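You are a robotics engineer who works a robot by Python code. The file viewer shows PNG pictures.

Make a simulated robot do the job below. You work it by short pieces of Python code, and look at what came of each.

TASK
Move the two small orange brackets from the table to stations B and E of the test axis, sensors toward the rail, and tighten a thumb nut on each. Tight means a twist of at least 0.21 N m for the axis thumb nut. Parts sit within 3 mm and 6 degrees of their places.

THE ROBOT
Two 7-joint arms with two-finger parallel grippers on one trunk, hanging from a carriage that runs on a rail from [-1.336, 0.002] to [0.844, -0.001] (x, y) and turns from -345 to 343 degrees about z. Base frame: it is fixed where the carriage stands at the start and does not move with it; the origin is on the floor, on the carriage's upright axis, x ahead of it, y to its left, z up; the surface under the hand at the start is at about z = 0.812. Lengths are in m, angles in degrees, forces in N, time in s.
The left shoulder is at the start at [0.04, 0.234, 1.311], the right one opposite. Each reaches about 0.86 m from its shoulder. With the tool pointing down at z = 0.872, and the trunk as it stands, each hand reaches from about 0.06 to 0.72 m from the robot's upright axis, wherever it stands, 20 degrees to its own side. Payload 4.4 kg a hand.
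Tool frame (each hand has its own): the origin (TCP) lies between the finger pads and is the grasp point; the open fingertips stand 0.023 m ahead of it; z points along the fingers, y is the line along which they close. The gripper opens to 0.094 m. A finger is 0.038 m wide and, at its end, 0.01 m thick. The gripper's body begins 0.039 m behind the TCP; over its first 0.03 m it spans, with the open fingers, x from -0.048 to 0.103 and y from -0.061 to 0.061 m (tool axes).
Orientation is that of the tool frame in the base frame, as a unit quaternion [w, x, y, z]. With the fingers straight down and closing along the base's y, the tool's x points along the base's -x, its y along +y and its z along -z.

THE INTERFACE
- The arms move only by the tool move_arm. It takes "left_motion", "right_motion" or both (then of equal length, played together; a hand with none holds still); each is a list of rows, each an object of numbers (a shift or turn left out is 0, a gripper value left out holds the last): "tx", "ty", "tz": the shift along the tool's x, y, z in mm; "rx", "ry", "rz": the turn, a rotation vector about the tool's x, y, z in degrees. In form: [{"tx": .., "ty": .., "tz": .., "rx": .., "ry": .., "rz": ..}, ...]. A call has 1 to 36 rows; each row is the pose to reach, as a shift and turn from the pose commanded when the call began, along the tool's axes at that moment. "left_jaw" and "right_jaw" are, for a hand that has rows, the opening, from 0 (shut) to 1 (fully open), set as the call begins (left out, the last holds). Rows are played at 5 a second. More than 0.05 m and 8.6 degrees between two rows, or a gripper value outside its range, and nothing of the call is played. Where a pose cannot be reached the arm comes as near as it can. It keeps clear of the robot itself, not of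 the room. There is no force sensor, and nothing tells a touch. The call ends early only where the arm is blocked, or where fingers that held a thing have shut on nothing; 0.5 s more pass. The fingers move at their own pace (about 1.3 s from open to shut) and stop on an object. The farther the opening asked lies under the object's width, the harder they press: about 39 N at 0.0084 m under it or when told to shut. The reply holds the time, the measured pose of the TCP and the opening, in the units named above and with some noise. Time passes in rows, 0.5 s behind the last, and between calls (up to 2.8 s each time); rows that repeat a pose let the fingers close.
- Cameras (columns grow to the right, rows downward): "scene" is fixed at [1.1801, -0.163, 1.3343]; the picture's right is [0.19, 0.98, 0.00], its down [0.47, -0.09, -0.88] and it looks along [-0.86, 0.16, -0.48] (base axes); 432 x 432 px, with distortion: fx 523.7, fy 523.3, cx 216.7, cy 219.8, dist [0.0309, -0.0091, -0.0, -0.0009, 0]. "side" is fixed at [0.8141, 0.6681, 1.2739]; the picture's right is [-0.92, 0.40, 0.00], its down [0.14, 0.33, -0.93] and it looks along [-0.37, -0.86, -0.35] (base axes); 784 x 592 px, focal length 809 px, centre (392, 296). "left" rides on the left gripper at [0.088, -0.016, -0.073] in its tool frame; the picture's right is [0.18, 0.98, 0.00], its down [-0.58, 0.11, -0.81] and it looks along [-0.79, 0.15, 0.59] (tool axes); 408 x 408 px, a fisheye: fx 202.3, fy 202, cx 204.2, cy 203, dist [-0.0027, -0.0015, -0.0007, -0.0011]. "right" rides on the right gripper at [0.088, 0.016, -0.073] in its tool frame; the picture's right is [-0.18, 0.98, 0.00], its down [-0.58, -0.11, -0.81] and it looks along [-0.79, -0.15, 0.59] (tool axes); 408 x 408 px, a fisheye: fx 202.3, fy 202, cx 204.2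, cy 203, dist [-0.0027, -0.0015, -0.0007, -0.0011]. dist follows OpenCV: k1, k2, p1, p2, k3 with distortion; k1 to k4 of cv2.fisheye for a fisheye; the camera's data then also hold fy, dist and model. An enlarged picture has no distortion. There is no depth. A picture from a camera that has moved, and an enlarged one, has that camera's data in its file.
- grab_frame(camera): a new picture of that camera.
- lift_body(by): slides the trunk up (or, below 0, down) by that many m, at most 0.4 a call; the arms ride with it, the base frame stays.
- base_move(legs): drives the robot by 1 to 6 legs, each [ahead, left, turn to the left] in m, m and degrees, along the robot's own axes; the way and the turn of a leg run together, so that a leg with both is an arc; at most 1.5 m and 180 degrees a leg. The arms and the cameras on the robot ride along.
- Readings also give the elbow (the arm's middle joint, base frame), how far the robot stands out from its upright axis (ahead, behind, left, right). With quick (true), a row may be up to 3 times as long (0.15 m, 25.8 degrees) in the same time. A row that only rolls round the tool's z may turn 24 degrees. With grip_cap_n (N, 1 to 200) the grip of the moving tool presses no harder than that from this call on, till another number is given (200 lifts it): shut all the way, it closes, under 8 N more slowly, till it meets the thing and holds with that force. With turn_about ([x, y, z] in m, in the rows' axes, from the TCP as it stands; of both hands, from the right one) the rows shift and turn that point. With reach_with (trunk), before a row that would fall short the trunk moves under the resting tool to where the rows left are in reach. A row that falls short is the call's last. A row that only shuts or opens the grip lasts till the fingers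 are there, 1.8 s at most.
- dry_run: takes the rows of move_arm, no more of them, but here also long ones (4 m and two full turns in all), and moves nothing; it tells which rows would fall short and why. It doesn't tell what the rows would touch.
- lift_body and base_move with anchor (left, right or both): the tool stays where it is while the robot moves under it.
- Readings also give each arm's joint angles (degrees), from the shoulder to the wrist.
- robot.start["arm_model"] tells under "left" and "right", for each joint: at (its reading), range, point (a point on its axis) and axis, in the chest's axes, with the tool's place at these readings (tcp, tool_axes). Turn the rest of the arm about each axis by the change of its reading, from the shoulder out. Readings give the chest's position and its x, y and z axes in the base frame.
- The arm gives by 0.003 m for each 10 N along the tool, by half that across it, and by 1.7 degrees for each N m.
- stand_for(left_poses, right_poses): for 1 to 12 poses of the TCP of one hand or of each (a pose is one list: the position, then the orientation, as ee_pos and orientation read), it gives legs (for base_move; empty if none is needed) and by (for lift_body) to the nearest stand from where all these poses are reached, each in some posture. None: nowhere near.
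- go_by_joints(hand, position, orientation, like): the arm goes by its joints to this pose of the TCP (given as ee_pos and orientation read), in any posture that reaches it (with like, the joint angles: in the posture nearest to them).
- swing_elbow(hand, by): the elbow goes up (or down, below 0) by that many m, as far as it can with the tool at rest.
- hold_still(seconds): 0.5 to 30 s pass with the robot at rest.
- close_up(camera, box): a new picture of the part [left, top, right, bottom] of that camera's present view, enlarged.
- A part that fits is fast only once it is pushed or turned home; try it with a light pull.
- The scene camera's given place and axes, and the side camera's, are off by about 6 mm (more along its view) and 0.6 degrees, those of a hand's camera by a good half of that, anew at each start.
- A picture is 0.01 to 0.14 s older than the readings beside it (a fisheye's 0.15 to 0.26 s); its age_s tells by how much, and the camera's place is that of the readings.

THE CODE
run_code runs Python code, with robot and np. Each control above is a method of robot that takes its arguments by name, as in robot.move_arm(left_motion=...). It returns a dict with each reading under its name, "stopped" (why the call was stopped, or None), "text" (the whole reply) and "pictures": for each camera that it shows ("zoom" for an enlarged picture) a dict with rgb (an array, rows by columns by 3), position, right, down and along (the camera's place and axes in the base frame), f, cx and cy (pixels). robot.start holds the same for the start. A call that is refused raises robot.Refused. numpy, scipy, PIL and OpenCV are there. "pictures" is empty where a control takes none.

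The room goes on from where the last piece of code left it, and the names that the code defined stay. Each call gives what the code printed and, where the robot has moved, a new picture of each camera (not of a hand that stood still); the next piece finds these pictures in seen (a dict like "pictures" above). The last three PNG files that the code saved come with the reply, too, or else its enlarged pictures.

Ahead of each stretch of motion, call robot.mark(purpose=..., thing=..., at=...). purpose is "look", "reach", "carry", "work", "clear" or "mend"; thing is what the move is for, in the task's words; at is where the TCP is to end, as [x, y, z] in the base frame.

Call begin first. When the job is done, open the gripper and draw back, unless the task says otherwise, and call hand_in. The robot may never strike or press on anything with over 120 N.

Request:
begin()

```text
The code runs in /workdir/runs/start0.
time: 0.0
left_ee_pos: [0.5157, 0.1812, 1.1392]
left_orientation: [0.0, 0.001, 1.0, 0.0]
left_gripper_width: 0.0941
left_joint angles: [61.3, 33.6, -51.7, 104.6, 70.5, -115.2, 58.5]
left_elbow: [0.3346, 0.4213, 1.1701]
right_ee_pos: [0.5757, -0.2351, 1.1062]
right_orientation: [0.0, -0.001, 1.0, -0.001]
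right_gripper_width: 0.0941
right_joint angles: [56.2, 31.1, -42.5, 90.9, 58.7, -115.2, 40.4]
right_elbow: [0.3296, -0.4118, 1.1452]
trunk travel left (down, up): [-0.448, 0.322]
robot x, y, heading: [0.0006, 0.0022, 0.2]
stands out: [0.631, 0.094, 0.503, 0.494]
chest position: [-0.0, 0.0011, 1.3083]
chest axes: [[1.0, 0.0, 0.0], [0.0, 1.0, 0.0], [0.0, 0.0, 1.0]]
at 0 s; pictures: scene, right, left, side
```

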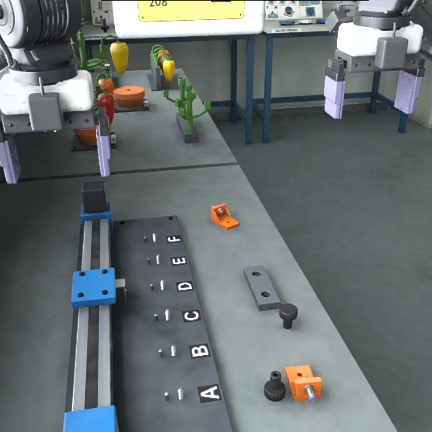

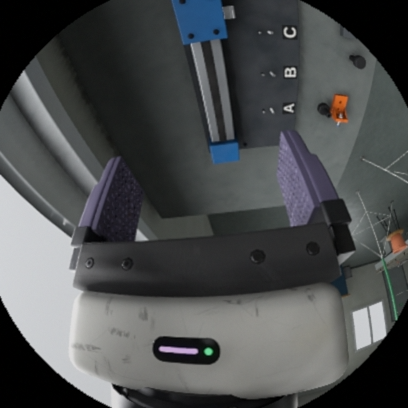

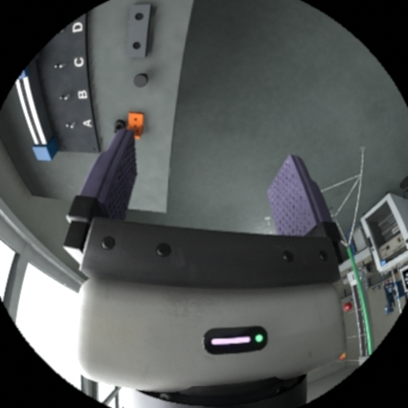

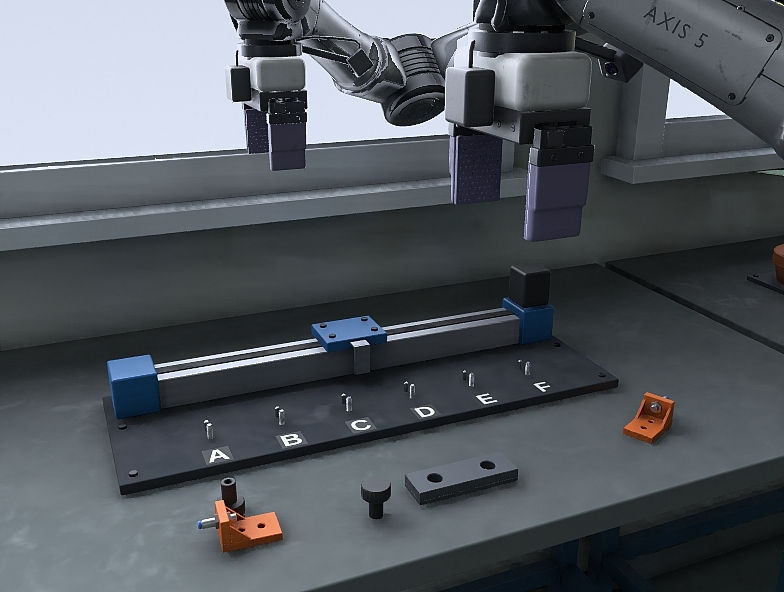

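```python
from PIL import Image
import pickle
print(robot.start.keys())
print(robot.start['arm_model'])
for k,v in robot.start['pictures'].items():
    print(k,{a:b for a,b in v.items() if a!='rgb'})
Z={}
def zoom(cam,box,name):
    r=robot.close_up(camera=cam,box=box)
    p=r['pictures']['zoom']
    Z[name]=p
    Image.fromarray(p['rgb']).save(name+'.png')
    print(name,p['rgb'].shape,{a:b for a,b in p.items() if a!='rgb'})
    return p
zoom('side',[180,460,300,570],'s_b1')
zoom('side',[600,370,700,460],'s_b2')
zoom('scene',[250,345,335,420],'c_b1')
```

```text
dict_keys(['stopped', 'text', 'time', 'left_ee_pos', 'left_orientation', 'left_gripper_width', 'left_joint angles', 'left_elbow', 'right_ee_pos', 'right_orientation', 'right_gripper_width', 'right_joint angles', 'right_elbow', 'trunk travel left (down, up)', 'robot x, y, heading', 'stands out', 'chest position', 'chest axes', 'pictures', 'arm_model'])
{'left': {'at': [61.33, 33.61, -51.69, 104.57, 70.49, -115.17, 58.51], 'range': [[-66.0, 170.0], [-23.0, 147.0], [-147.0, 147.0], [2.0, 144.0], [-164.0, 164.0], [-115.0, 115.0], [-172.0, 172.0]], 'point': [[0.04, 0.1614, 0.0], [0.04, 0.2344, 0.0], [0.1221, 0.2965, -0.0449], [0.3349, 0.4212, -0.1391], [0.4116, 0.3525, -0.1043], [0.5162, 0.1816, -0.0102], [0.5162, 0.1816, -0.0652]], 'axis': [[0.0, -1.0, 0.0], [0.4797, 0.0, 0.8774], [-0.7307, -0.5536, 0.3995], [-0.0754, -0.5162, -0.8531], [-0.4729, 0.7717, -0.4252], [-0.8527, -0.5225, -0.0001], [0.0, -0.0001, 1.0]], 'slides': [False, False, False, False, False, False, False], 'tcp': [0.5162, 0.1817, -0.1722], 'tool_axes': [[-1.0, -0.0001, 0.0], [-0.0001, 1.0, 0.0001], [0.0, 0.0001, -1.0]]}, 'right': {'at': [56.19, 31.09, -42.55, 90.88, 58.68, -115.16, 40.4], 'range': [[-66.0, 170.0], [-23.0, 147.0], [-147.0, 147.0],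 [2.0, 144.0], [-164.0, 164.0], [-115.0, 115.0], [-172.0, 172.0]], 'point': [[0.04, -0.1614, 0.0], [0.04, -0.2343, 0.0], [0.1199, -0.2924, -0.0535], [0.3284, -0.4096, -0.1654], [0.4227, -0.3643, -0.1358], [0.5752, -0.2344, -0.0417], [0.5752, -0.2345, -0.0967]], 'axis': [[0.0, -1.0, 0.0], [-0.5565, 0.0, -0.8309], [0.7115, -0.5164, -0.4766], [0.0602, -0.6309, 0.7735], [0.689, 0.587, 0.4251], [0.6483, -0.7614, 0.0005], [0.0002, -0.0004, -1.0]], 'slides': [False, False, False, False, False, False, False], 'tcp': [0.5753, -0.2345, -0.2037], 'tool_axes': [[-1.0, -0.0002, -0.0002], [-0.0002, 1.0, -0.0004], [0.0002, -0.0004, -1.0]]}}
scene {'position': array([ 1.1801, -0.163 ,  1.3343]), 'right': array([0.1874, 0.9823, 0.    ]), 'down': array([ 0.4718, -0.09  , -0.8771]), 'along': array([-0.8615,  0.1644, -0.4803]), 'f': 523.7, 'cx': 216.7, 'cy': 219.8, 'fy': 523.3, 'dist': array([ 0.0309, -0.0091, -0.    , -0.0009,  0.    ]), 'model': 'radial', 'age_s': 0.073}
right {'position': array([ 0.4889, -0.2177,  1.179 ]), 'right': array([ 1.831e-01,  9.830e-01, -1.000e-04]), 'down': array([ 0.5815, -0.1083,  0.8063]), 'along': array([ 0.7926, -0.1476, -0.5916]), 'f': 202.3, 'cx': 204.2, 'cy': 203.0, 'fy': 202.0, 'dist': array([-0.0027, -0.0015, -0.0007, -0.0011]), 'model': 'fisheye', 'age_s': 0.241}
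left {'position': array([0.4284, 0.1656, 1.2106]), 'right': array([-1.836e-01,  9.830e-01,  1.000e-04]), 'down': array([0.5816, 0.1086, 0.8062]), 'along': array([ 0.7925,  0.1481, -0.5916]), 'f': 202.3, 'cx': 204.2, 'cy': 203.0, 'fy': 202.0, 'dist': array([-0.0027, -0.0015, -0.0007, -0.0011]), 'model': 'fisheye', 'age_s': 0.235}
side {'position': array([0.8141, 0.6681, 1.2739]), 'right': array([-0.9176,  0.3976,  0.    ]), 'down': array([ 0.1412,  0.3257, -0.9349]), 'along': array([-0.3717, -0.8578, -0.355 ]), 'f': 809.1, 'cx': 392.0, 'cy': 296.0, 'age_s': 0.088}
s_b1 (592, 784, 3) {'position': array([0.8141, 0.6681, 1.2739]), 'right': array([-0.9176,  0.3976,  0.    ]), 'down': array([ 0.1412,  0.3257, -0.9349]), 'along': array([-0.3717, -0.8578, -0.355 ]), 'f': 4354.3, 'cx': 1210.0, 'cy': -882.6, 'age_s': 0.088}
s_b2 (592, 784, 3) {'position': array([0.8141, 0.6681, 1.2739]), 'right': array([-0.9176,  0.3976,  0.    ]), 'down': array([ 0.1412,  0.3257, -0.9349]), 'along': array([-0.3717, -0.8578, -0.355 ]), 'f': 5322.0, 'cx': -1305.1, 'cy': -486.8, 'age_s': 0.088}
c_b1 (432, 432, 3) {'position': array([ 1.1801, -0.163 ,  1.3343]), 'right': array([0.1874, 0.9823, 0.    ]), 'down': array([ 0.4718, -0.09  , -0.8771]), 'along': array([-0.8615,  0.1644, -0.4803]), 'f': 2669.9, 'cx': -169.6, 'cy': -611.3, 'age_s': 0.073}
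at 0 s; pictures: s_b1.png, s_b2.png, c_b1.png
```

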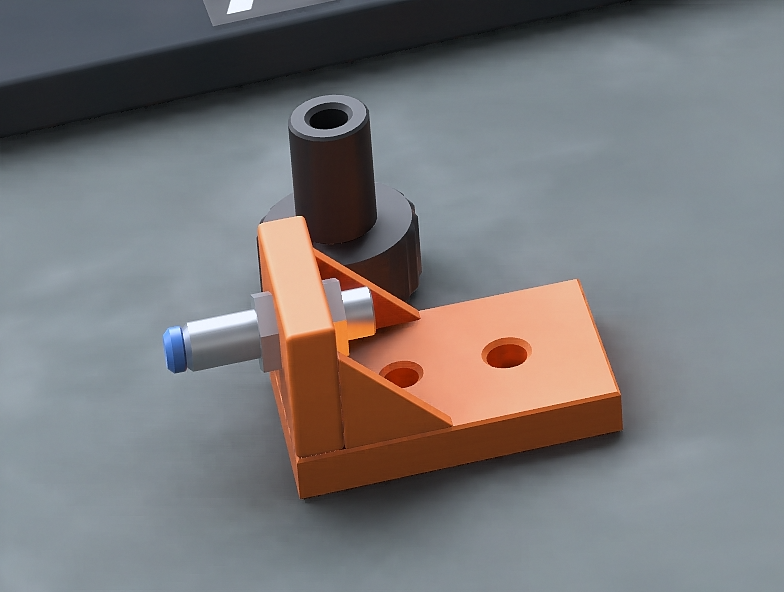

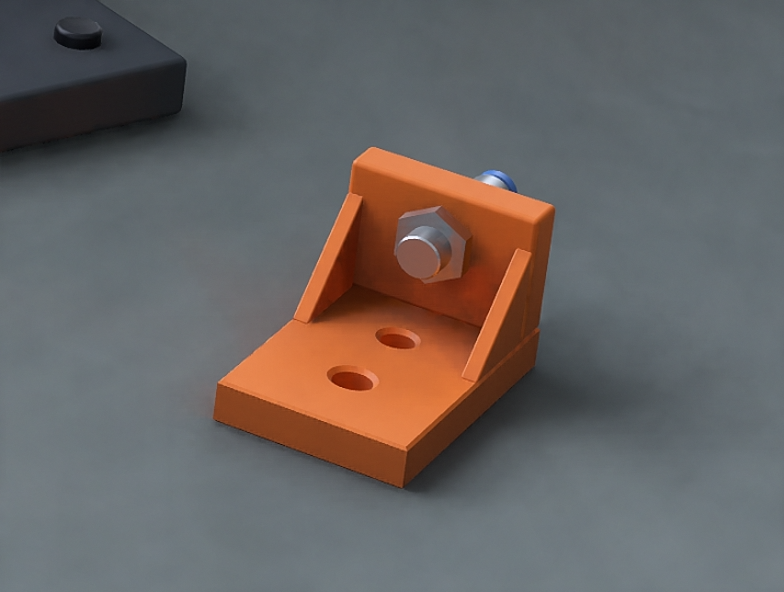

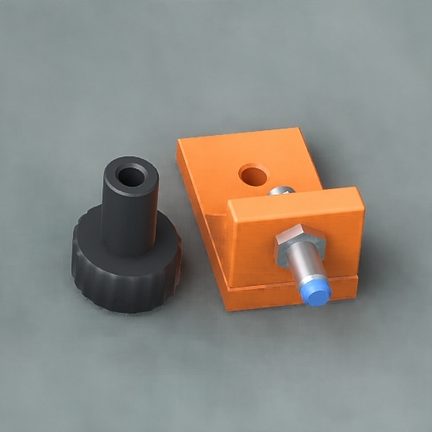

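```python
zoom('side',[330,455,430,535],'s_n2')
zoom('side',[240,385,330,455],'s_B')
zoom('side',[430,350,520,420],'s_E')
```

```text
s_n2 (592, 784, 3) {'position': array([0.8141, 0.6681, 1.2739]), 'right': array([-0.9176,  0.3976,  0.    ]), 'down': array([ 0.1412,  0.3257, -0.9349]), 'along': array([-0.3717, -0.8578, -0.355 ]), 'f': 5987.2, 'cx': 480.8, 'cy': -1176.6, 'age_s': 0.088}
s_B (592, 784, 3) {'position': array([0.8141, 0.6681, 1.2739]), 'right': array([-0.9176,  0.3976,  0.    ]), 'down': array([ 0.1412,  0.3257, -0.9349]), 'along': array([-0.3717, -0.8578, -0.355 ]), 'f': 6842.5, 'cx': 1296.9, 'cy': -752.7, 'age_s': 0.088}
s_E (592, 784, 3) {'position': array([0.8141, 0.6681, 1.2739]), 'right': array([-0.9176,  0.3976,  0.    ]), 'down': array([ 0.1412,  0.3257, -0.9349]), 'along': array([-0.3717, -0.8578, -0.355 ]), 'f': 6842.5, 'cx': -309.9, 'cy': -456.7, 'age_s': 0.088}
at 0 s; pictures: s_n2.png, s_B.png, s_E.png
```

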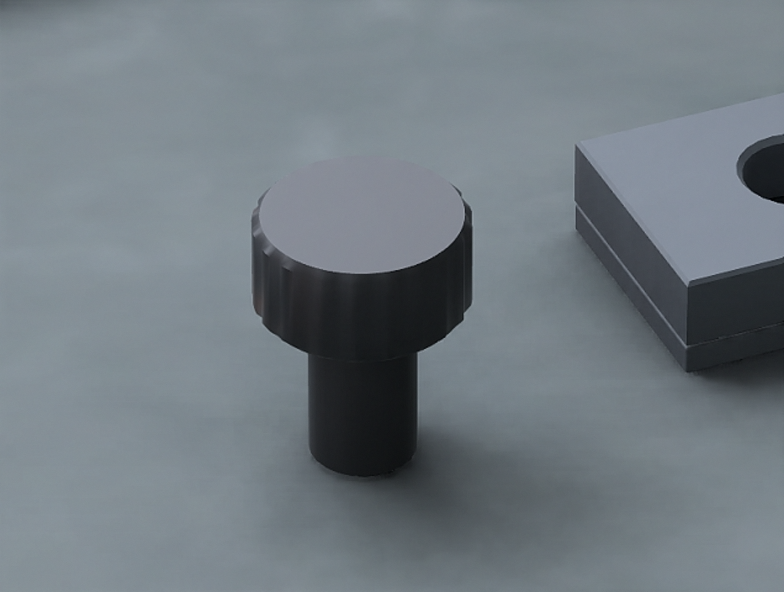

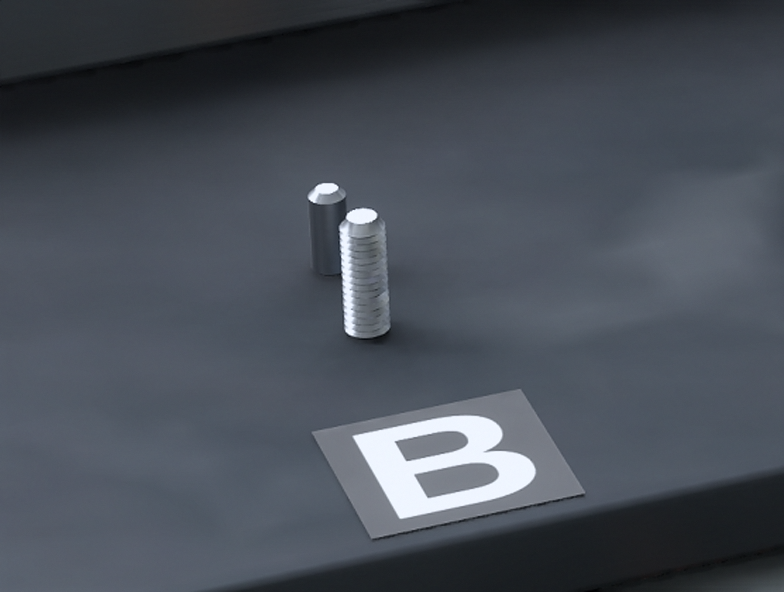

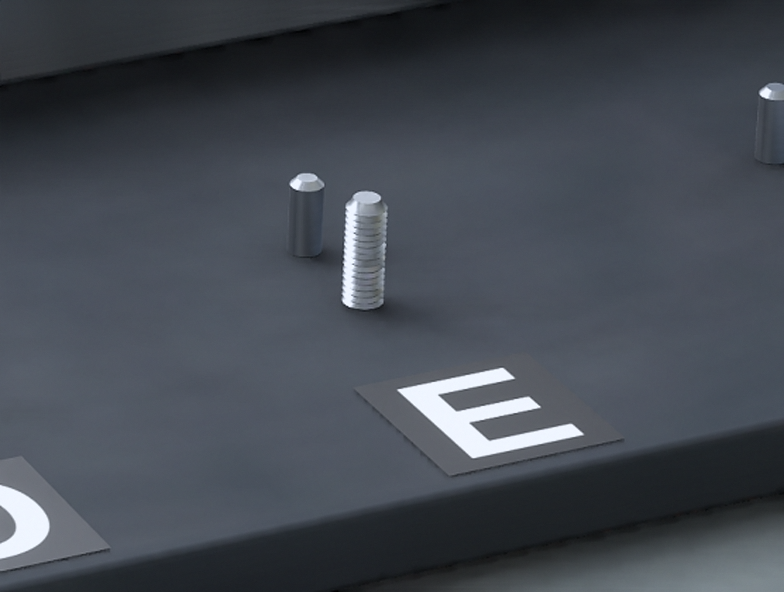

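```python
zoom('scene',[252,280,324,352],'c_n2')
zoom('scene',[140,315,212,387],'c_B')
zoom('scene',[125,225,197,297],'c_E')
```

```text
c_n2 (432, 432, 3) {'position': array([ 1.1801, -0.163 ,  1.3343]), 'right': array([0.1874, 0.9823, 0.    ]), 'down': array([ 0.4718, -0.09  , -0.8771]), 'along': array([-0.8615,  0.1644, -0.4803]), 'f': 3147.2, 'cx': -212.0, 'cy': -361.7, 'age_s': 0.073}
c_B (432, 432, 3) {'position': array([ 1.1801, -0.163 ,  1.3343]), 'right': array([0.1874, 0.9823, 0.    ]), 'down': array([ 0.4718, -0.09  , -0.8771]), 'along': array([-0.8615,  0.1644, -0.4803]), 'f': 3147.2, 'cx': 459.9, 'cy': -571.2, 'age_s': 0.073}
c_E (432, 432, 3) {'position': array([ 1.1801, -0.163 ,  1.3343]), 'right': array([0.1874, 0.9823, 0.    ]), 'down': array([ 0.4718, -0.09  , -0.8771]), 'along': array([-0.8615,  0.1644, -0.4803]), 'f': 3143.7, 'cx': 549.7, 'cy': -31.5, 'age_s': 0.073}
at 0 s; pictures: c_n2.png, c_B.png, c_E.png
```

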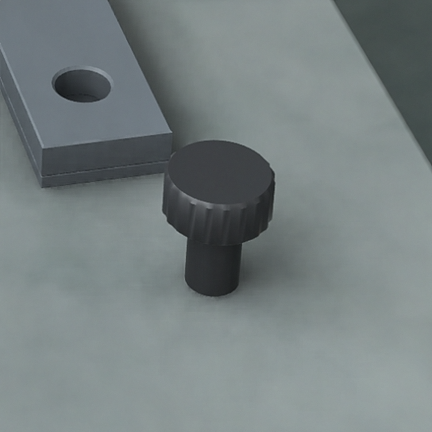

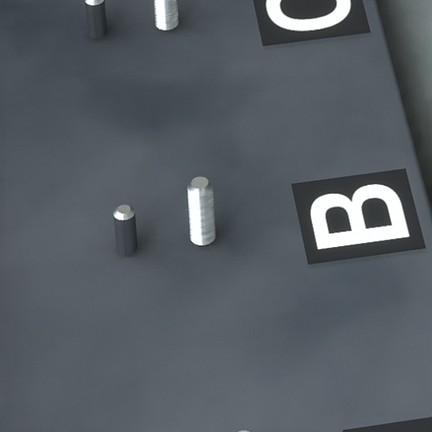

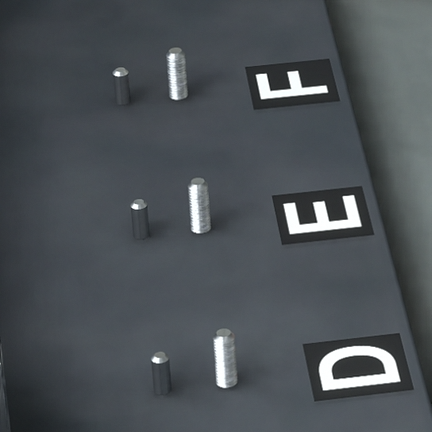

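```python
zoom('scene',[190,180,262,252],'c_b2')
zoom('right',[300,70,368,138],'r_b1')
zoom('right',[240,52,308,120],'r_AB')
```

```text
c_b2 (432, 432, 3) {'position': array([ 1.1801, -0.163 ,  1.3343]), 'right': array([0.1874, 0.9823, 0.    ]), 'down': array([ 0.4718, -0.09  , -0.8771]), 'along': array([-0.8615,  0.1644, -0.4803]), 'f': 3140.2, 'cx': 160.0, 'cy': 238.8, 'age_s': 0.073}
r_b1 (408, 408, 3) {'position': array([ 0.4889, -0.2177,  1.179 ]), 'right': array([ 1.831e-01,  9.830e-01, -1.000e-04]), 'down': array([ 0.5815, -0.1083,  0.8063]), 'along': array([ 0.7926, -0.1476, -0.5916]), 'f': 495.4, 'cx': -264.5, 'cy': 567.0, 'age_s': 0.241}
r_AB (408, 408, 3) {'position': array([ 0.4889, -0.2177,  1.179 ]), 'right': array([ 1.831e-01,  9.830e-01, -1.000e-04]), 'down': array([ 0.5815, -0.1083,  0.8063]), 'along': array([ 0.7926, -0.1476, -0.5916]), 'f': 658.0, 'cx': -98.4, 'cy': 698.1, 'age_s': 0.241}
at 0 s; pictures: c_b2.png, r_b1.png, r_AB.png
```

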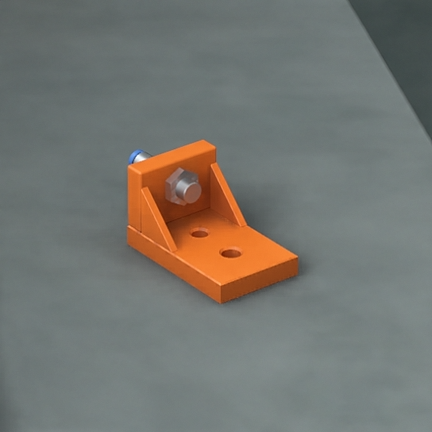

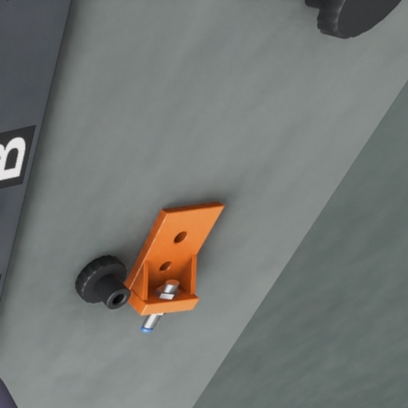

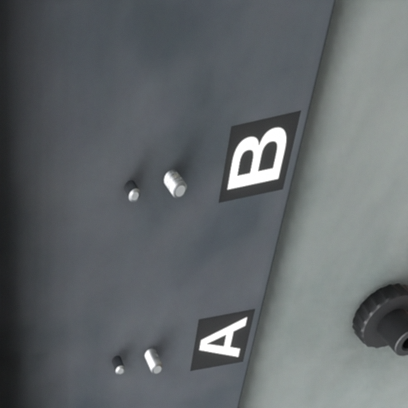

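```python
zoom('left',[100,70,168,138],'l_b1')
zoom('left',[40,65,108,133],'l_AB')
zoom('left',[105,0,173,68],'l_pl')
```

```text
l_b1 (408, 408, 3) {'position': array([0.4284, 0.1656, 1.2106]), 'right': array([-1.836e-01,  9.830e-01,  1.000e-04]), 'down': array([0.5816, 0.1086, 0.8062]), 'along': array([ 0.7925,  0.1481, -0.5916]), 'f': 757.4, 'cx': 534.3, 'cy': 663.2, 'age_s': 0.235}
l_AB (408, 408, 3) {'position': array([0.4284, 0.1656, 1.2106]), 'right': array([-1.836e-01,  9.830e-01,  1.000e-04]), 'down': array([0.5816, 0.1086, 0.8062]), 'along': array([ 0.7925,  0.1481, -0.5916]), 'f': 476.7, 'cx': 665.2, 'cy': 577.6, 'age_s': 0.235}
l_pl (408, 408, 3) {'position': array([0.4284, 0.1656, 1.2106]), 'right': array([-1.836e-01,  9.830e-01,  1.000e-04]), 'down': array([0.5816, 0.1086, 0.8062]), 'along': array([ 0.7925,  0.1481, -0.5916]), 'f': 208.2, 'cx': 446.3, 'cy': 446.3, 'age_s': 0.235}
at 0 s; pictures: l_b1.png, l_AB.png, l_pl.png
```

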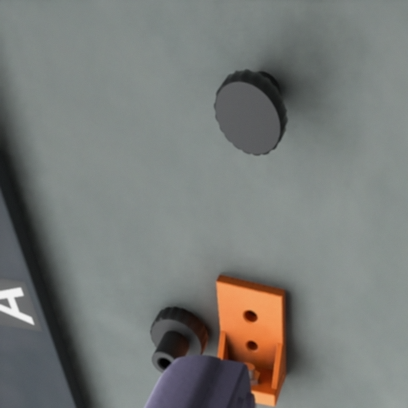

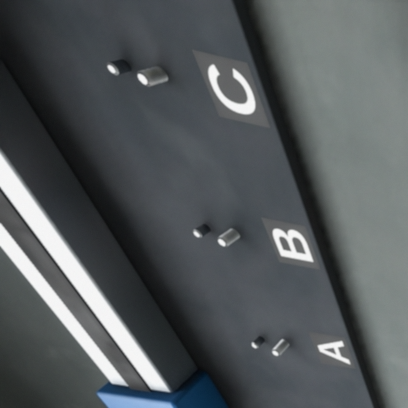

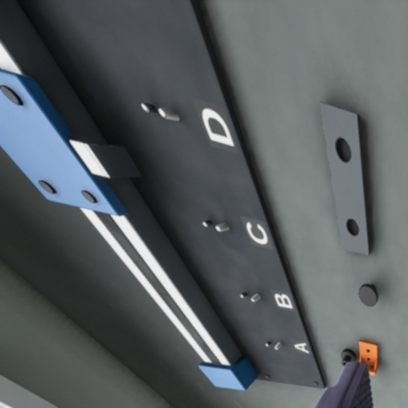

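```python
zoom('side',[105,405,235,503],'s_A')
zoom('side',[320,355,450,453],'s_CD')
zoom('side',[495,320,625,418],'s_F')
```

```text
s_A (592, 784, 3) {'position': array([0.8141, 0.6681, 1.2739]), 'right': array([-0.9176,  0.3976,  0.    ]), 'down': array([ 0.1412,  0.3257, -0.9349]), 'along': array([-0.3717, -0.8578, -0.355 ]), 'f': 4879.4, 'cx': 1730.8, 'cy': -656.9, 'age_s': 0.088}
s_CD (592, 784, 3) {'position': array([0.8141, 0.6681, 1.2739]), 'right': array([-0.9176,  0.3976,  0.    ]), 'down': array([ 0.1412,  0.3257, -0.9349]), 'along': array([-0.3717, -0.8578, -0.355 ]), 'f': 4879.4, 'cx': 434.2, 'cy': -355.3, 'age_s': 0.088}
s_F (592, 784, 3) {'position': array([0.8141, 0.6681, 1.2739]), 'right': array([-0.9176,  0.3976,  0.    ]), 'down': array([ 0.1412,  0.3257, -0.9349]), 'along': array([-0.3717, -0.8578, -0.355 ]), 'f': 4879.4, 'cx': -621.2, 'cy': -144.2, 'age_s': 0.088}
at 0 s; pictures: s_A.png, s_CD.png, s_F.png
```

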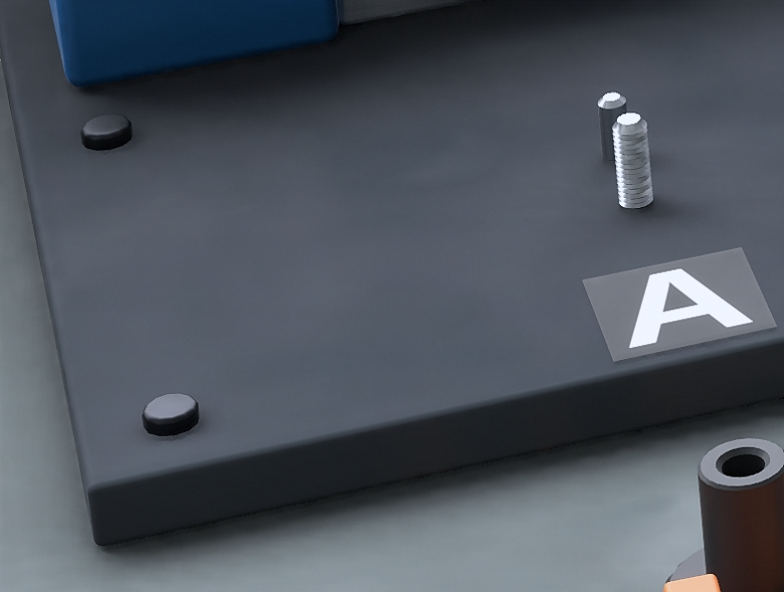

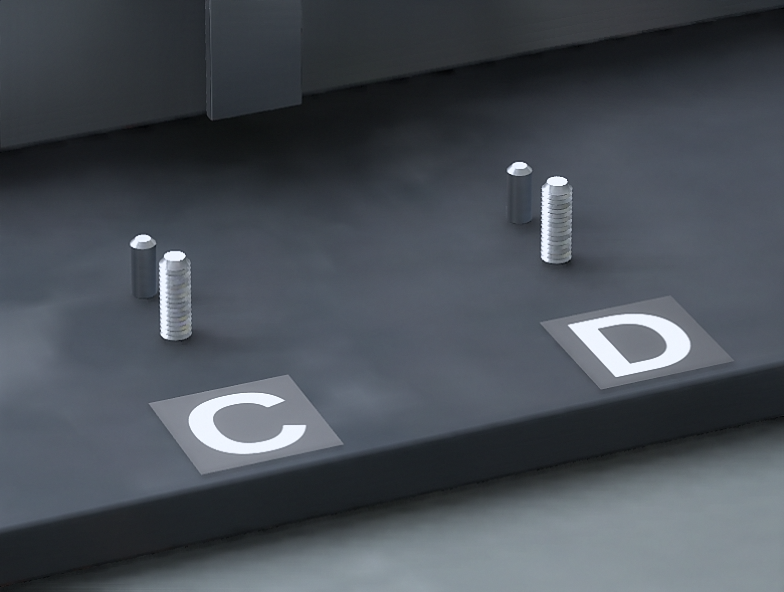

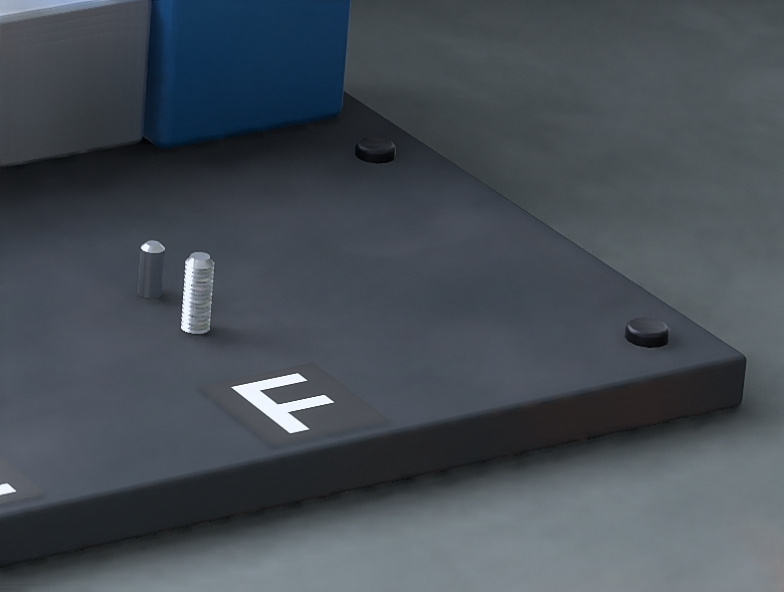

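```python
zoom('scene',[155,358,227,430],'c_A')
zoom('scene',[140,270,212,342],'c_CD')
zoom('right',[238,0,306,68],'r_CD')
```

```text
c_A (432, 432, 3) {'position': array([ 1.1801, -0.163 ,  1.3343]), 'right': array([0.1874, 0.9823, 0.    ]), 'down': array([ 0.4718, -0.09  , -0.8771]), 'along': array([-0.8615,  0.1644, -0.4803]), 'f': 3147.2, 'cx': 369.6, 'cy': -827.7, 'age_s': 0.073}
c_CD (432, 432, 3) {'position': array([ 1.1801, -0.163 ,  1.3343]), 'right': array([0.1874, 0.9823, 0.    ]), 'down': array([ 0.4718, -0.09  , -0.8771]), 'along': array([-0.8615,  0.1644, -0.4803]), 'f': 3143.7, 'cx': 459.9, 'cy': -301.2, 'age_s': 0.073}
r_CD (408, 408, 3) {'position': array([ 0.4889, -0.2177,  1.179 ]), 'right': array([ 1.831e-01,  9.830e-01, -1.000e-04]), 'down': array([ 0.5815, -0.1083,  0.8063]), 'along': array([ 0.7926, -0.1476, -0.5916]), 'f': 209.8, 'cx': -42.2, 'cy': 449.8, 'age_s': 0.241}
at 0 s; pictures: c_A.png, c_CD.png, r_CD.png
```

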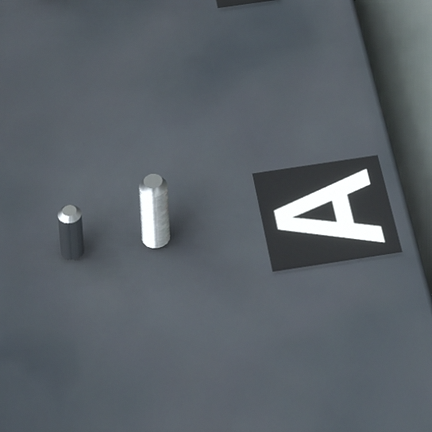

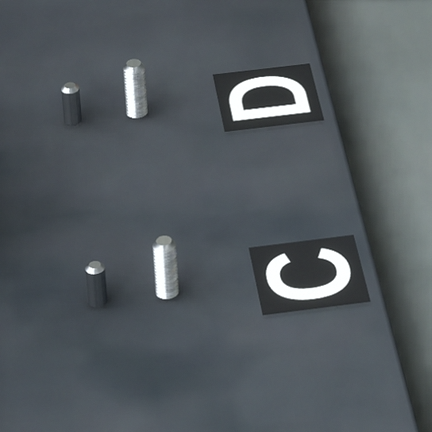

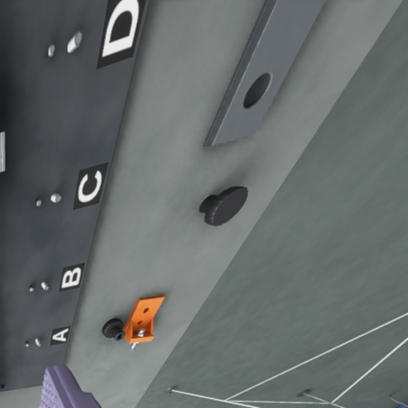

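```python
from scipy.spatial.transform import Rotation as Rot
from scipy.optimize import least_squares
np.set_printoptions(precision=4,suppress=True,linewidth=160)
CAM={'s':'side','c':'scene','l':'left','r':'right'}
OBS=[]
def add(pic,**k):
    for n,uv in k.items(): OBS.append((pic,n,uv[0],uv[1]))
add('s_A',sA=(629,118.5),pA=(612,96.5))
add('s_B',sB=(362,216),pB=(327,188.5))
add('s_CD',sC=(174.5,256),pC=(143,238.5),sD=(557,181.5),pD=(519.5,165.5))
add('s_E',sE=(366.5,198),pE=(307.5,177.5))
add('s_F',sF=(199.5,256),pF=(152.5,243.5))
add('c_A',sA=(153,180.5),pA=(69,210))
add('c_B',sB=(199.5,182),pB=(123.5,209))
add('c_CD',sC=(164,240.5),pC=(94.5,265),sD=(134,63),pD=(70,85.5))
add('c_E',sE=(198,181),pE=(138.5,201.5),sF=(175.5,50.5),pF=(120.5,70),sD=(223.5,332.5),pD=(160,355))
add('r_AB',sB=(179.5,190),pB=(133.5,197),sA=(156.5,369.5),pA=(120,371))
add('r_CD',sD=(71,47),pD=(50.5,52.5),sC=(55.5,199.5),pC=(39,204))
add('l_AB',sC=(143.5,79),pC=(111.5,68.5),sB=(222.5,242),pB=(196.5,234),sA=(275.5,352.5),pA=(254.5,345))
add('l_pl',sD=(162,112),pD=(144.5,106.5))
add('s_n2',n2=(362,214));add('c_n2',n2=(219,171));add('l_b1',n2=(248,118))
add('s_b1',n1=(328.5,115.5));add('c_b1',n1=(131,175));add('r_b1',n1=(118,299))
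# bracket 1: big hole, small hole, rear top corners
add('s_b1',b1h=(507,353),b1g=(401,374),b1L=(578,279),b1R=(621,394))
add('c_b1',b1h=(253,174),b1L=(177,139),b1R=(299,127.5))
add('r_b1',b1h=(180.5,237),b1g=(165.5,266))
add('l_b1',b1h=(250.5,316.5),b1g=(252,345.5))
add('s_b2',b2h=(353,378),b2g=(398,338),b2L=(218,383),b2R=(407,450),b2Lb=(214,420),b2Rb=(403,488))
add('c_b2',b2h=(231,253),b2g=(198.5,233),b2L=(221,286),b2R=(298.5,257.5),b2Lb=(221,304),b2Rb=(298.5,275))
def camof(pic,corr):
    p=Z[pic]; R=np.array([p['right'],p['down'],p['along']]).T
    U,_,Vt=np.linalg.svd(R);R=U@Vt
    c=corr[pic[0]]
    return p['position']+R@c[:3], R@Rot.from_rotvec(c[3:]).as_matrix(), p
def ray(pic,u,v,corr=None):
    o,R,p=camof(pic,corr or CORR)
    d=R@np.array([(u-p['cx'])/p['f'],(v-p['cy'])/p['f'],1]);return o,d/np.linalg.norm(d)
def proj(pic,X,corr=None):
    o,R,p=camof(pic,corr or CORR)
    q=(np.asarray(X)-o)@R
    return np.stack([p['cx']+p['f']*q[...,0]/q[...,2],p['cy']+p['f']*q[...,1]/q[...,2]],-1)
def tri(obs,corr=None):
    A=np.zeros((3,3));b=np.zeros(3)
    rs=[ray(*o,corr=corr) for o in obs]
    for o,d in rs:
        M=np.eye(3)-np.outer(d,d);A+=M;b+=M@o
    X=np.linalg.solve(A,b)
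    return X,np.array([np.linalg.norm(np.cross(X-o,d))*1000 for o,d in rs])
def onz(pic,u,v,z,corr=None):
    o,d=ray(pic,u,v,corr);return o+d*(z-o[2])/d[2]
CORR={k:np.zeros(6) for k in 'sclr'}
names=sorted(set(o[1] for o in OBS))
P={}
for n in names:
    P[n],e=tri([(o[0],o[2],o[3]) for o in OBS if o[1]==n]);print(n,P[n],e)
def ba():
    global CORR
    names=sorted(set(o[1] for o in OBS))
    x0=np.concatenate([CORR[k] for k in 'sclr']+[P[n] for n in names])
    def un(x):
        return {k:x[6*i:6*i+6] for i,k in enumerate('sclr')},{n:x[24+3*i:27+3*i] for i,n in enumerate(names)}
    def res(x):
        c,Q=un(x);r=[]
        for pic,n,u,v in OBS: r+=list((proj(pic,Q[n],c)-[u,v])/0.8)
        for k in 'sclr':
            s=1 if k in 'sc' else .55
            r+=list(c[k][:3]/(np.array([.0035,.0035,.006])*s))+list(c[k][3:]/(np.radians(.35)*s))
        for a in 'sp':
            zs=np.array([Q[a+k][2] for k in 'ABCDEF']);r+=list((zs-zs.mean())/.0001)
        zs=np.array([Q[k][2] for k in ['b1h','b1g','b2h','b2g']]);r+=list((zs-zs.mean())/.0001)
        return np.array(r)
    s=least_squares(res,x0,x_scale=.001)
    CORR,Q=un(s.x);P.update(Q)
    print('cost',s.cost,len(s.fun));print(CORR)
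    for n in names:print(n,P[n])
ba()
```

```text
b1L [0.6623 0.0307 0.8057] [4.0079 4.0079]
b1R [0.6644 0.0649 0.8057] [3.9908 3.9908]
b1g [0.6949 0.0486 0.8089] [2.3783 2.0095 2.9152]
b1h [0.6787 0.0491 0.8059] [4.6264 3.9947 1.3893 2.8024]
b2L [0.2547 0.0338 0.803 ] [4.8138 4.8138]
b2Lb [0.2547 0.0339 0.7958] [4.7745 4.7745]
b2R [0.2399 0.0647 0.8031] [4.8736 4.8736]
b2Rb [0.2398 0.0648 0.7959] [4.7911 4.7911]
b2g [0.2157 0.0338 0.803 ] [4.8206 4.8206]
b2h [0.2325 0.042  0.8032] [4.8773 4.8773]
n1 [0.6982 0.0062 0.8336] [3.9978 4.5601 1.753 ]
n2 [0.5713 0.0656 0.8328] [4.6439 3.8519 2.6854]
pA [ 0.6923 -0.1347  0.822 ] [6.0015 4.4156 0.6992 2.9725]
pB [ 0.6119 -0.1348  0.8218] [5.9669 4.5234 0.4629 2.5788]
pC [ 0.5312 -0.1345  0.8214] [6.0548 4.6986 0.536  2.3446]
pD [ 0.4505 -0.135   0.8192] [7.5083 3.2918 3.2378 0.8242 1.8603]
pE [ 0.3682 -0.1361  0.8204] [5.3823 5.3823]
pF [ 0.2873 -0.1359  0.8198] [5.5599 5.5599]
sA [ 0.6923 -0.1166  0.8271] [5.832  4.366  0.7805 2.8349]
sB [ 0.6116 -0.1163  0.8267] [5.9027 4.5049 0.8087 2.8504]
sC [ 0.531  -0.1171  0.8258] [6.1511 4.1063 0.7514 3.0256]
sD [ 0.4506 -0.1178  0.8238] [7.6038 2.7566 2.6748 1.9891 2.2582]
sE [ 0.3683 -0.1178  0.8255] [5.225 5.225]
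sF [ 0.2873 -0.1177  0.825 ] [5.3906 5.3906]
cost 40.625517373581786 182
{'s': array([ 0.0019,  0.001 , -0.0009, -0.0062, -0.005 , -0.0064]), 'c': array([ 0.0019,  0.0007, -0.0016,  0.005 , -0.0012, -0.0001]), 'l': array([-0.0011, -0.0009, -0.0004,  0.0012,  0.0001, -0.0009]), 'r': array([ 0.0004,  0.001 , -0.0006,  0.0039, -0.0057,  0.003 ])}
b1L [0.6619 0.034  0.8033]
b1R [0.6638 0.0684 0.8035]
b1g [0.697  0.0489 0.8037]
b1h [0.6789 0.0502 0.8037]
b2L [0.2556 0.0355 0.8034]
b2Lb [0.2556 0.0356 0.7961]
b2R [0.2407 0.0663 0.8037]
b2Rb [0.2406 0.0665 0.7965]
b2g [0.217  0.0354 0.8037]
b2h [0.2335 0.0436 0.8037]
n1 [0.6988 0.0084 0.8309]
n2 [0.5708 0.0666 0.8312]
pA [ 0.6926 -0.1343  0.8193]
pB [ 0.6118 -0.1343  0.8193]
pC [ 0.531  -0.1343  0.8192]
pD [ 0.4501 -0.1342  0.8192]
pE [ 0.3693 -0.1343  0.8193]
pF [ 0.2888 -0.1343  0.8193]
sA [ 0.6927 -0.1161  0.8244]
sB [ 0.6118 -0.116   0.8244]
sC [ 0.5311 -0.1161  0.8244]
sD [ 0.4504 -0.1162  0.8244]
sE [ 0.3695 -0.116   0.8244]
sF [ 0.2888 -0.1161  0.8244]
at 0 s; pictures: none, as the robot has not moved
```

```python
def vert(pic,u,v,xy):
    o,d=ray(pic,u,v);t=((np.array(xy[:2])-o[:2])@d[:2])/(d[:2]@d[:2]);X=o+t*d;return X
def mmpp(pic,X):
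    o,R,p=camof(pic,CORR);return ((X-o)@R)[2]/p['f']*1000
k=mmpp('s_n2',P['n2']);print('nut head dia',(472-251)*k,'top',(465-258)*k,'shank',(417-308)*k)
o,d=ray('s_n2',362,214);h=d[:2]/np.linalg.norm(d[:2])
print('head bottom',vert('s_n2',362,360,P['n2'][:2]-h*.0138),'shank bottom',vert('s_n2',362,476,P['n2'][:2]-h*.0068))
k=mmpp('s_B',P['sB']);print('stud',(388-341)*k,'pin',(346-308)*k,'stud top',(377-347)*k)
o,d=ray('s_B',362,216);h=d[:2]/np.linalg.norm(d[:2]);print('stud base',vert('s_B',367,338,P['sB'][:2]-h*.003))
k=mmpp('s_b1',P['n1']);print('n1 bore',(348-309)*k,'chamfer',(353-304)*k,'shank',(369-288)*k)
k=mmpp('s_b1',P['b1h']);print('hole',(527-487)*k,(532-482)*k,'small',(419-383)*k,(423-378)*k)
for n,uv in dict(tl=(259,223),tr=(303,215),bl=(283,336),br=(334,329)).items(): print(n,uv)
print('upright top',tri([('s_b1',259,223),('c_b1',234,222)]),tri([('s_b1',303,215),('c_b1',228,200)]),tri([('s_b1',283,336),('c_b1',364,208)]),tri([('s_b1',334,329),('c_b1',357,187)]),sep='\n')
print('b1 front bottom',tri([('s_b1',301,499),('c_b1',356,297)]))
print('b2 top',tri([('s_b2',370,147),('c_b2',128,166)]),tri([('s_b2',353,163),('c_b2',139,174)]),tri([('s_b2',555,207),('c_b2',204,140)]),tri([('s_b2',539,223),('c_b2',216,148)]),sep='\n')
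print('b2 sensor rear',tri([('s_b2',419,256),('c_b2',192,193)]))
print('b1 sensor tip',tri([('s_b1',168,351),('c_b1',317,297)]))
zoom('side',[290,290,420,388],'s_car')
zoom('scene',[60,250,140,330],'c_car')
zoom('side',[395,430,525,528],'s_pl')
```

```text
nut head dia 28.263696001603527 top 26.473235621411447 shank 13.940012960066898
head bottom [0.5761 0.0793 0.8187] shank bottom [0.5735 0.0728 0.7959]
stud 6.248512118583575 pin 5.0519885214079965 stud top 3.98841199058526
stud base [ 0.6127 -0.1131  0.8077]
n1 bore 6.885728263209946 chamfer 8.651299612750957 shank 14.301127931282194
hole 6.8907042764047315 8.613380345505913 small 6.201633848764258 7.752042310955322
tl (259, 223)
tr (303, 215)
bl (283, 336)
br (334, 329)
upright top
(array([0.7159, 0.0306, 0.8275]), array([0.1333, 0.1333]))
(array([0.7085, 0.0314, 0.8276]), array([0.1555, 0.1555]))
(array([0.7186, 0.0642, 0.8284]), array([0.0552, 0.0552]))
(array([0.7106, 0.0653, 0.8279]), array([0.2132, 0.2132]))
b1 front bottom (array([0.7182, 0.0653, 0.7963]), array([0.0157, 0.0157]))
b2 top
(array([0.2071, 0.0117, 0.8277]), array([0.1142, 0.1142]))
(array([0.2131, 0.0146, 0.8272]), array([0.1741, 0.1741]))
(array([0.1921, 0.0422, 0.8278]), array([0.0829, 0.0829]))
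(array([0.1983, 0.0453, 0.8275]), array([0.0021, 0.0021]))
b2 sensor rear (array([0.2131, 0.0336, 0.8181]), array([0.0685, 0.0685]))
b1 sensor tip (array([0.735 , 0.0467, 0.8179]), array([0.0272, 0.0272]))
s_car (592, 784, 3) {'position': array([0.8141, 0.6681, 1.2739]), 'right': array([-0.9176,  0.3976,  0.    ]), 'down': array([ 0.1412,  0.3257, -0.9349]), 'along': array([-0.3717, -0.8578, -0.355 ]), 'f': 4879.4, 'cx': 615.1, 'cy': 36.7, 'age_s': 0.088}
c_car (432, 432, 3) {'position': array([ 1.1801, -0.163 ,  1.3343]), 'right': array([0.1874, 0.9823, 0.    ]), 'down': array([ 0.4718, -0.09  , -0.8771]), 'along': array([-0.8615,  0.1644, -0.4803]), 'f': 2830.9, 'cx': 844.6, 'cy': -162.9, 'age_s': 0.073}
s_pl (592, 784, 3) {'position': array([0.8141, 0.6681, 1.2739]), 'right': array([-0.9176,  0.3976,  0.    ]), 'down': array([ 0.1412,  0.3257, -0.9349]), 'along': array([-0.3717, -0.8578, -0.355 ]), 'f': 4879.4, 'cx': -18.1, 'cy': -807.6, 'age_s': 0.088}
at 0 s; pictures: s_car.png, c_car.png, s_pl.png
```

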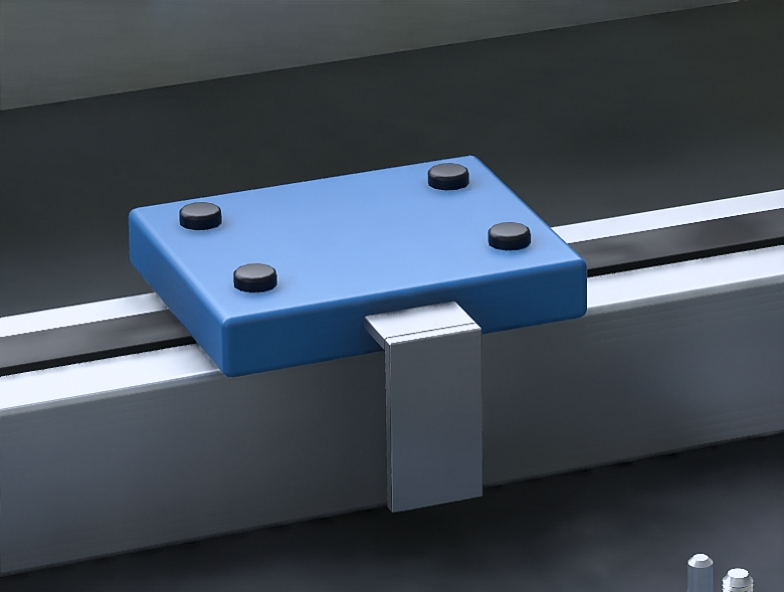

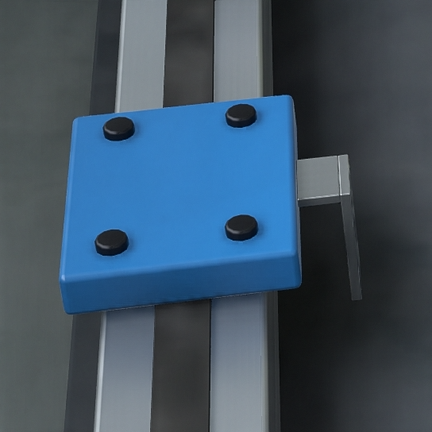

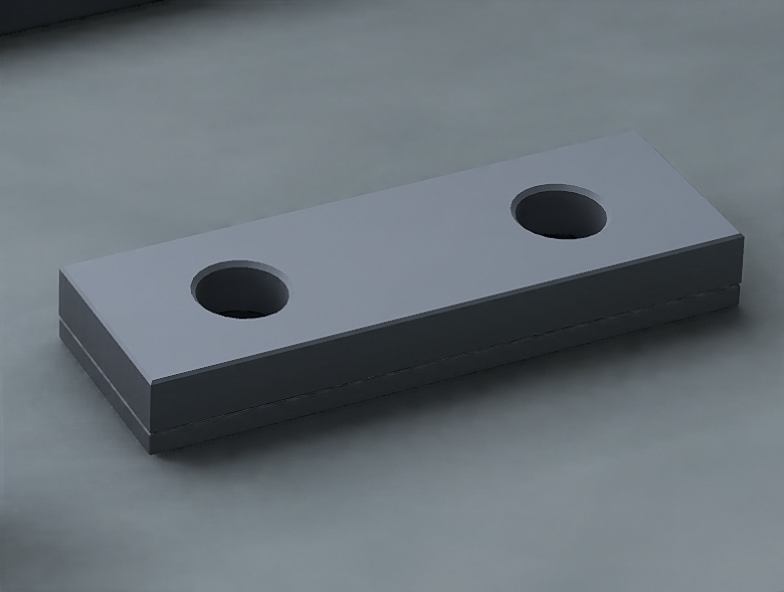

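```python
print('carriage',tri([('s_car',255,272),('c_car',241,224)]),tri([('s_car',509,231),('c_car',241,112)]),tri([('s_car',200,210),('c_car',111,239)]),tri([('s_car',391,343),('c_car',349,193)]),sep='\n')
def Rdown(yaw):
    a=np.radians(yaw);x=np.array([np.cos(a),np.sin(a),0]);z=np.array([0,0,-1.]);return np.array([x,np.cross(z,x),z]).T
def quat(R):
    q=Rot.from_matrix(R).as_quat();return [float(q[3]),float(q[0]),float(q[1]),float(q[2])]
def q2R(q): return Rot.from_quat([q[1],q[2],q[3],q[0]]).as_matrix()
def pose(p,R): return [float(a) for a in p]+quat(R)
L=[pose((.69,.05,.82),Rdown(176)),pose((.612,-.13,.832),Rdown(90)),pose((.22,.037,.82),Rdown(26)),pose((.37,-.13,.832),Rdown(90)),pose((.699,.008,.835),Rdown(90))]
Rr=[pose((.571,.067,.842),Rdown(180)),pose((.612,-.116,.865),Rdown(180)),pose((.37,-.116,.865),Rdown(180))]
r=robot.stand_for(left_poses=L);print(r)
r=robot.stand_for(right_poses=Rr);print(r)
r=robot.stand_for(right_poses=Rr+[pose((.699,.008,.835),Rdown(270))]);print(r)
r=robot.grab_frame(camera='side');print({k:v for k,v in r.items() if k!='pictures'})
print({k:v for k,v in robot.start.items() if k not in('pictures','arm_model','text')})
zoom('side',[430,110,620,253],'s_fl')
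zoom('scene',[310,25,430,145],'c_fl')
zoom('side',[215,85,335,176],'s_fr')
```

```text
carriage
(array([ 0.519 , -0.2073,  0.864 ]), array([0.1262, 0.1262]))
(array([ 0.4625, -0.2072,  0.864 ]), array([0.0493, 0.0493]))
(array([ 0.5191, -0.2427,  0.8639]), array([0.1709, 0.1709]))
(array([ 0.5003, -0.1774,  0.8573]), array([0.0824, 0.0824]))
{'stopped': None, 'text': 'legs: [[0.2263, -0.0003, 0.0]]\nby: -0.1', 'legs': [[0.2263, -0.0003, 0.0]], 'by': -0.1, 'pictures': {}}
{'stopped': None, 'text': 'legs: [[0.0763, -0.0001, 0.0]]\nby: -0.2', 'legs': [[0.0763, -0.0001, 0.0]], 'by': -0.2, 'pictures': {}}
{'stopped': None, 'text': 'legs: [[0.3013, -0.0004, 0.0]]\nby: 0.0', 'legs': [[0.3013, -0.0004, 0.0]], 'by': 0.0, 'pictures': {}}
{'stopped': None, 'text': 'taken', 'taken': ''}
{'stopped': None, 'time': 0.0, 'left_ee_pos': [0.5157, 0.1812, 1.1392], 'left_orientation': [0.0, 0.001, 1.0, 0.0], 'left_gripper_width': 0.0941, 'left_joint angles': [61.3, 33.6, -51.7, 104.6, 70.5, -115.2, 58.5], 'left_elbow': [0.3346, 0.4213, 1.1701], 'right_ee_pos': [0.5757, -0.2351, 1.1062], 'right_orientation': [0.0, -0.001, 1.0, -0.001], 'right_gripper_width': 0.0941, 'right_joint angles': [56.2, 31.1, -42.5, 90.9, 58.7, -115.2, 40.4], 'right_elbow': [0.3296, -0.4118, 1.1452], 'trunk travel left (down, up)': [-0.448, 0.322], 'robot x, y, heading': [0.0006, 0.0022, 0.2], 'stands out': [0.631, 0.094, 0.503, 0.494], 'chest position': [-0.0, 0.0011, 1.3083], 'chest axes': [[1.0, 0.0, 0.0], [0.0, 1.0, 0.0], [0.0, 0.0, 1.0]]}
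s_fl (592, 784, 3) {'position': array([0.8141, 0.6681, 1.2739]), 'right': array([-0.9176,  0.3976,  0.    ]), 'down': array([ 0.1412,  0.3257, -0.9349]), 'along': array([-0.3717, -0.8578, -0.355 ]), 'f': 3338.5, 'cx': -156.8, 'cy': 768.5, 'age_s': 0.088}
c_fl (432, 432, 3) {'position': array([ 1.1801, -0.163 ,  1.3343]), 'right': array([0.1874, 0.9823, 0.    ]), 'down': array([ 0.4718, -0.09  , -0.8771]), 'along': array([-0.8615,  0.1644, -0.4803]), 'f': 1892.9, 'cx': -335.9, 'cy': 701.3, 'age_s': 0.073}
s_fr (592, 784, 3) {'position': array([0.8141, 0.6681, 1.2739]), 'right': array([-0.9176,  0.3976,  0.    ]), 'down': array([ 0.1412,  0.3257, -0.9349]), 'along': array([-0.3717, -0.8578, -0.355 ]), 'f': 5263.5, 'cx': 1153.1, 'cy': 1372.7, 'age_s': 0.088}
at 0 s; pictures: scene, side, s_fl.png, c_fl.png, s_fr.png
```

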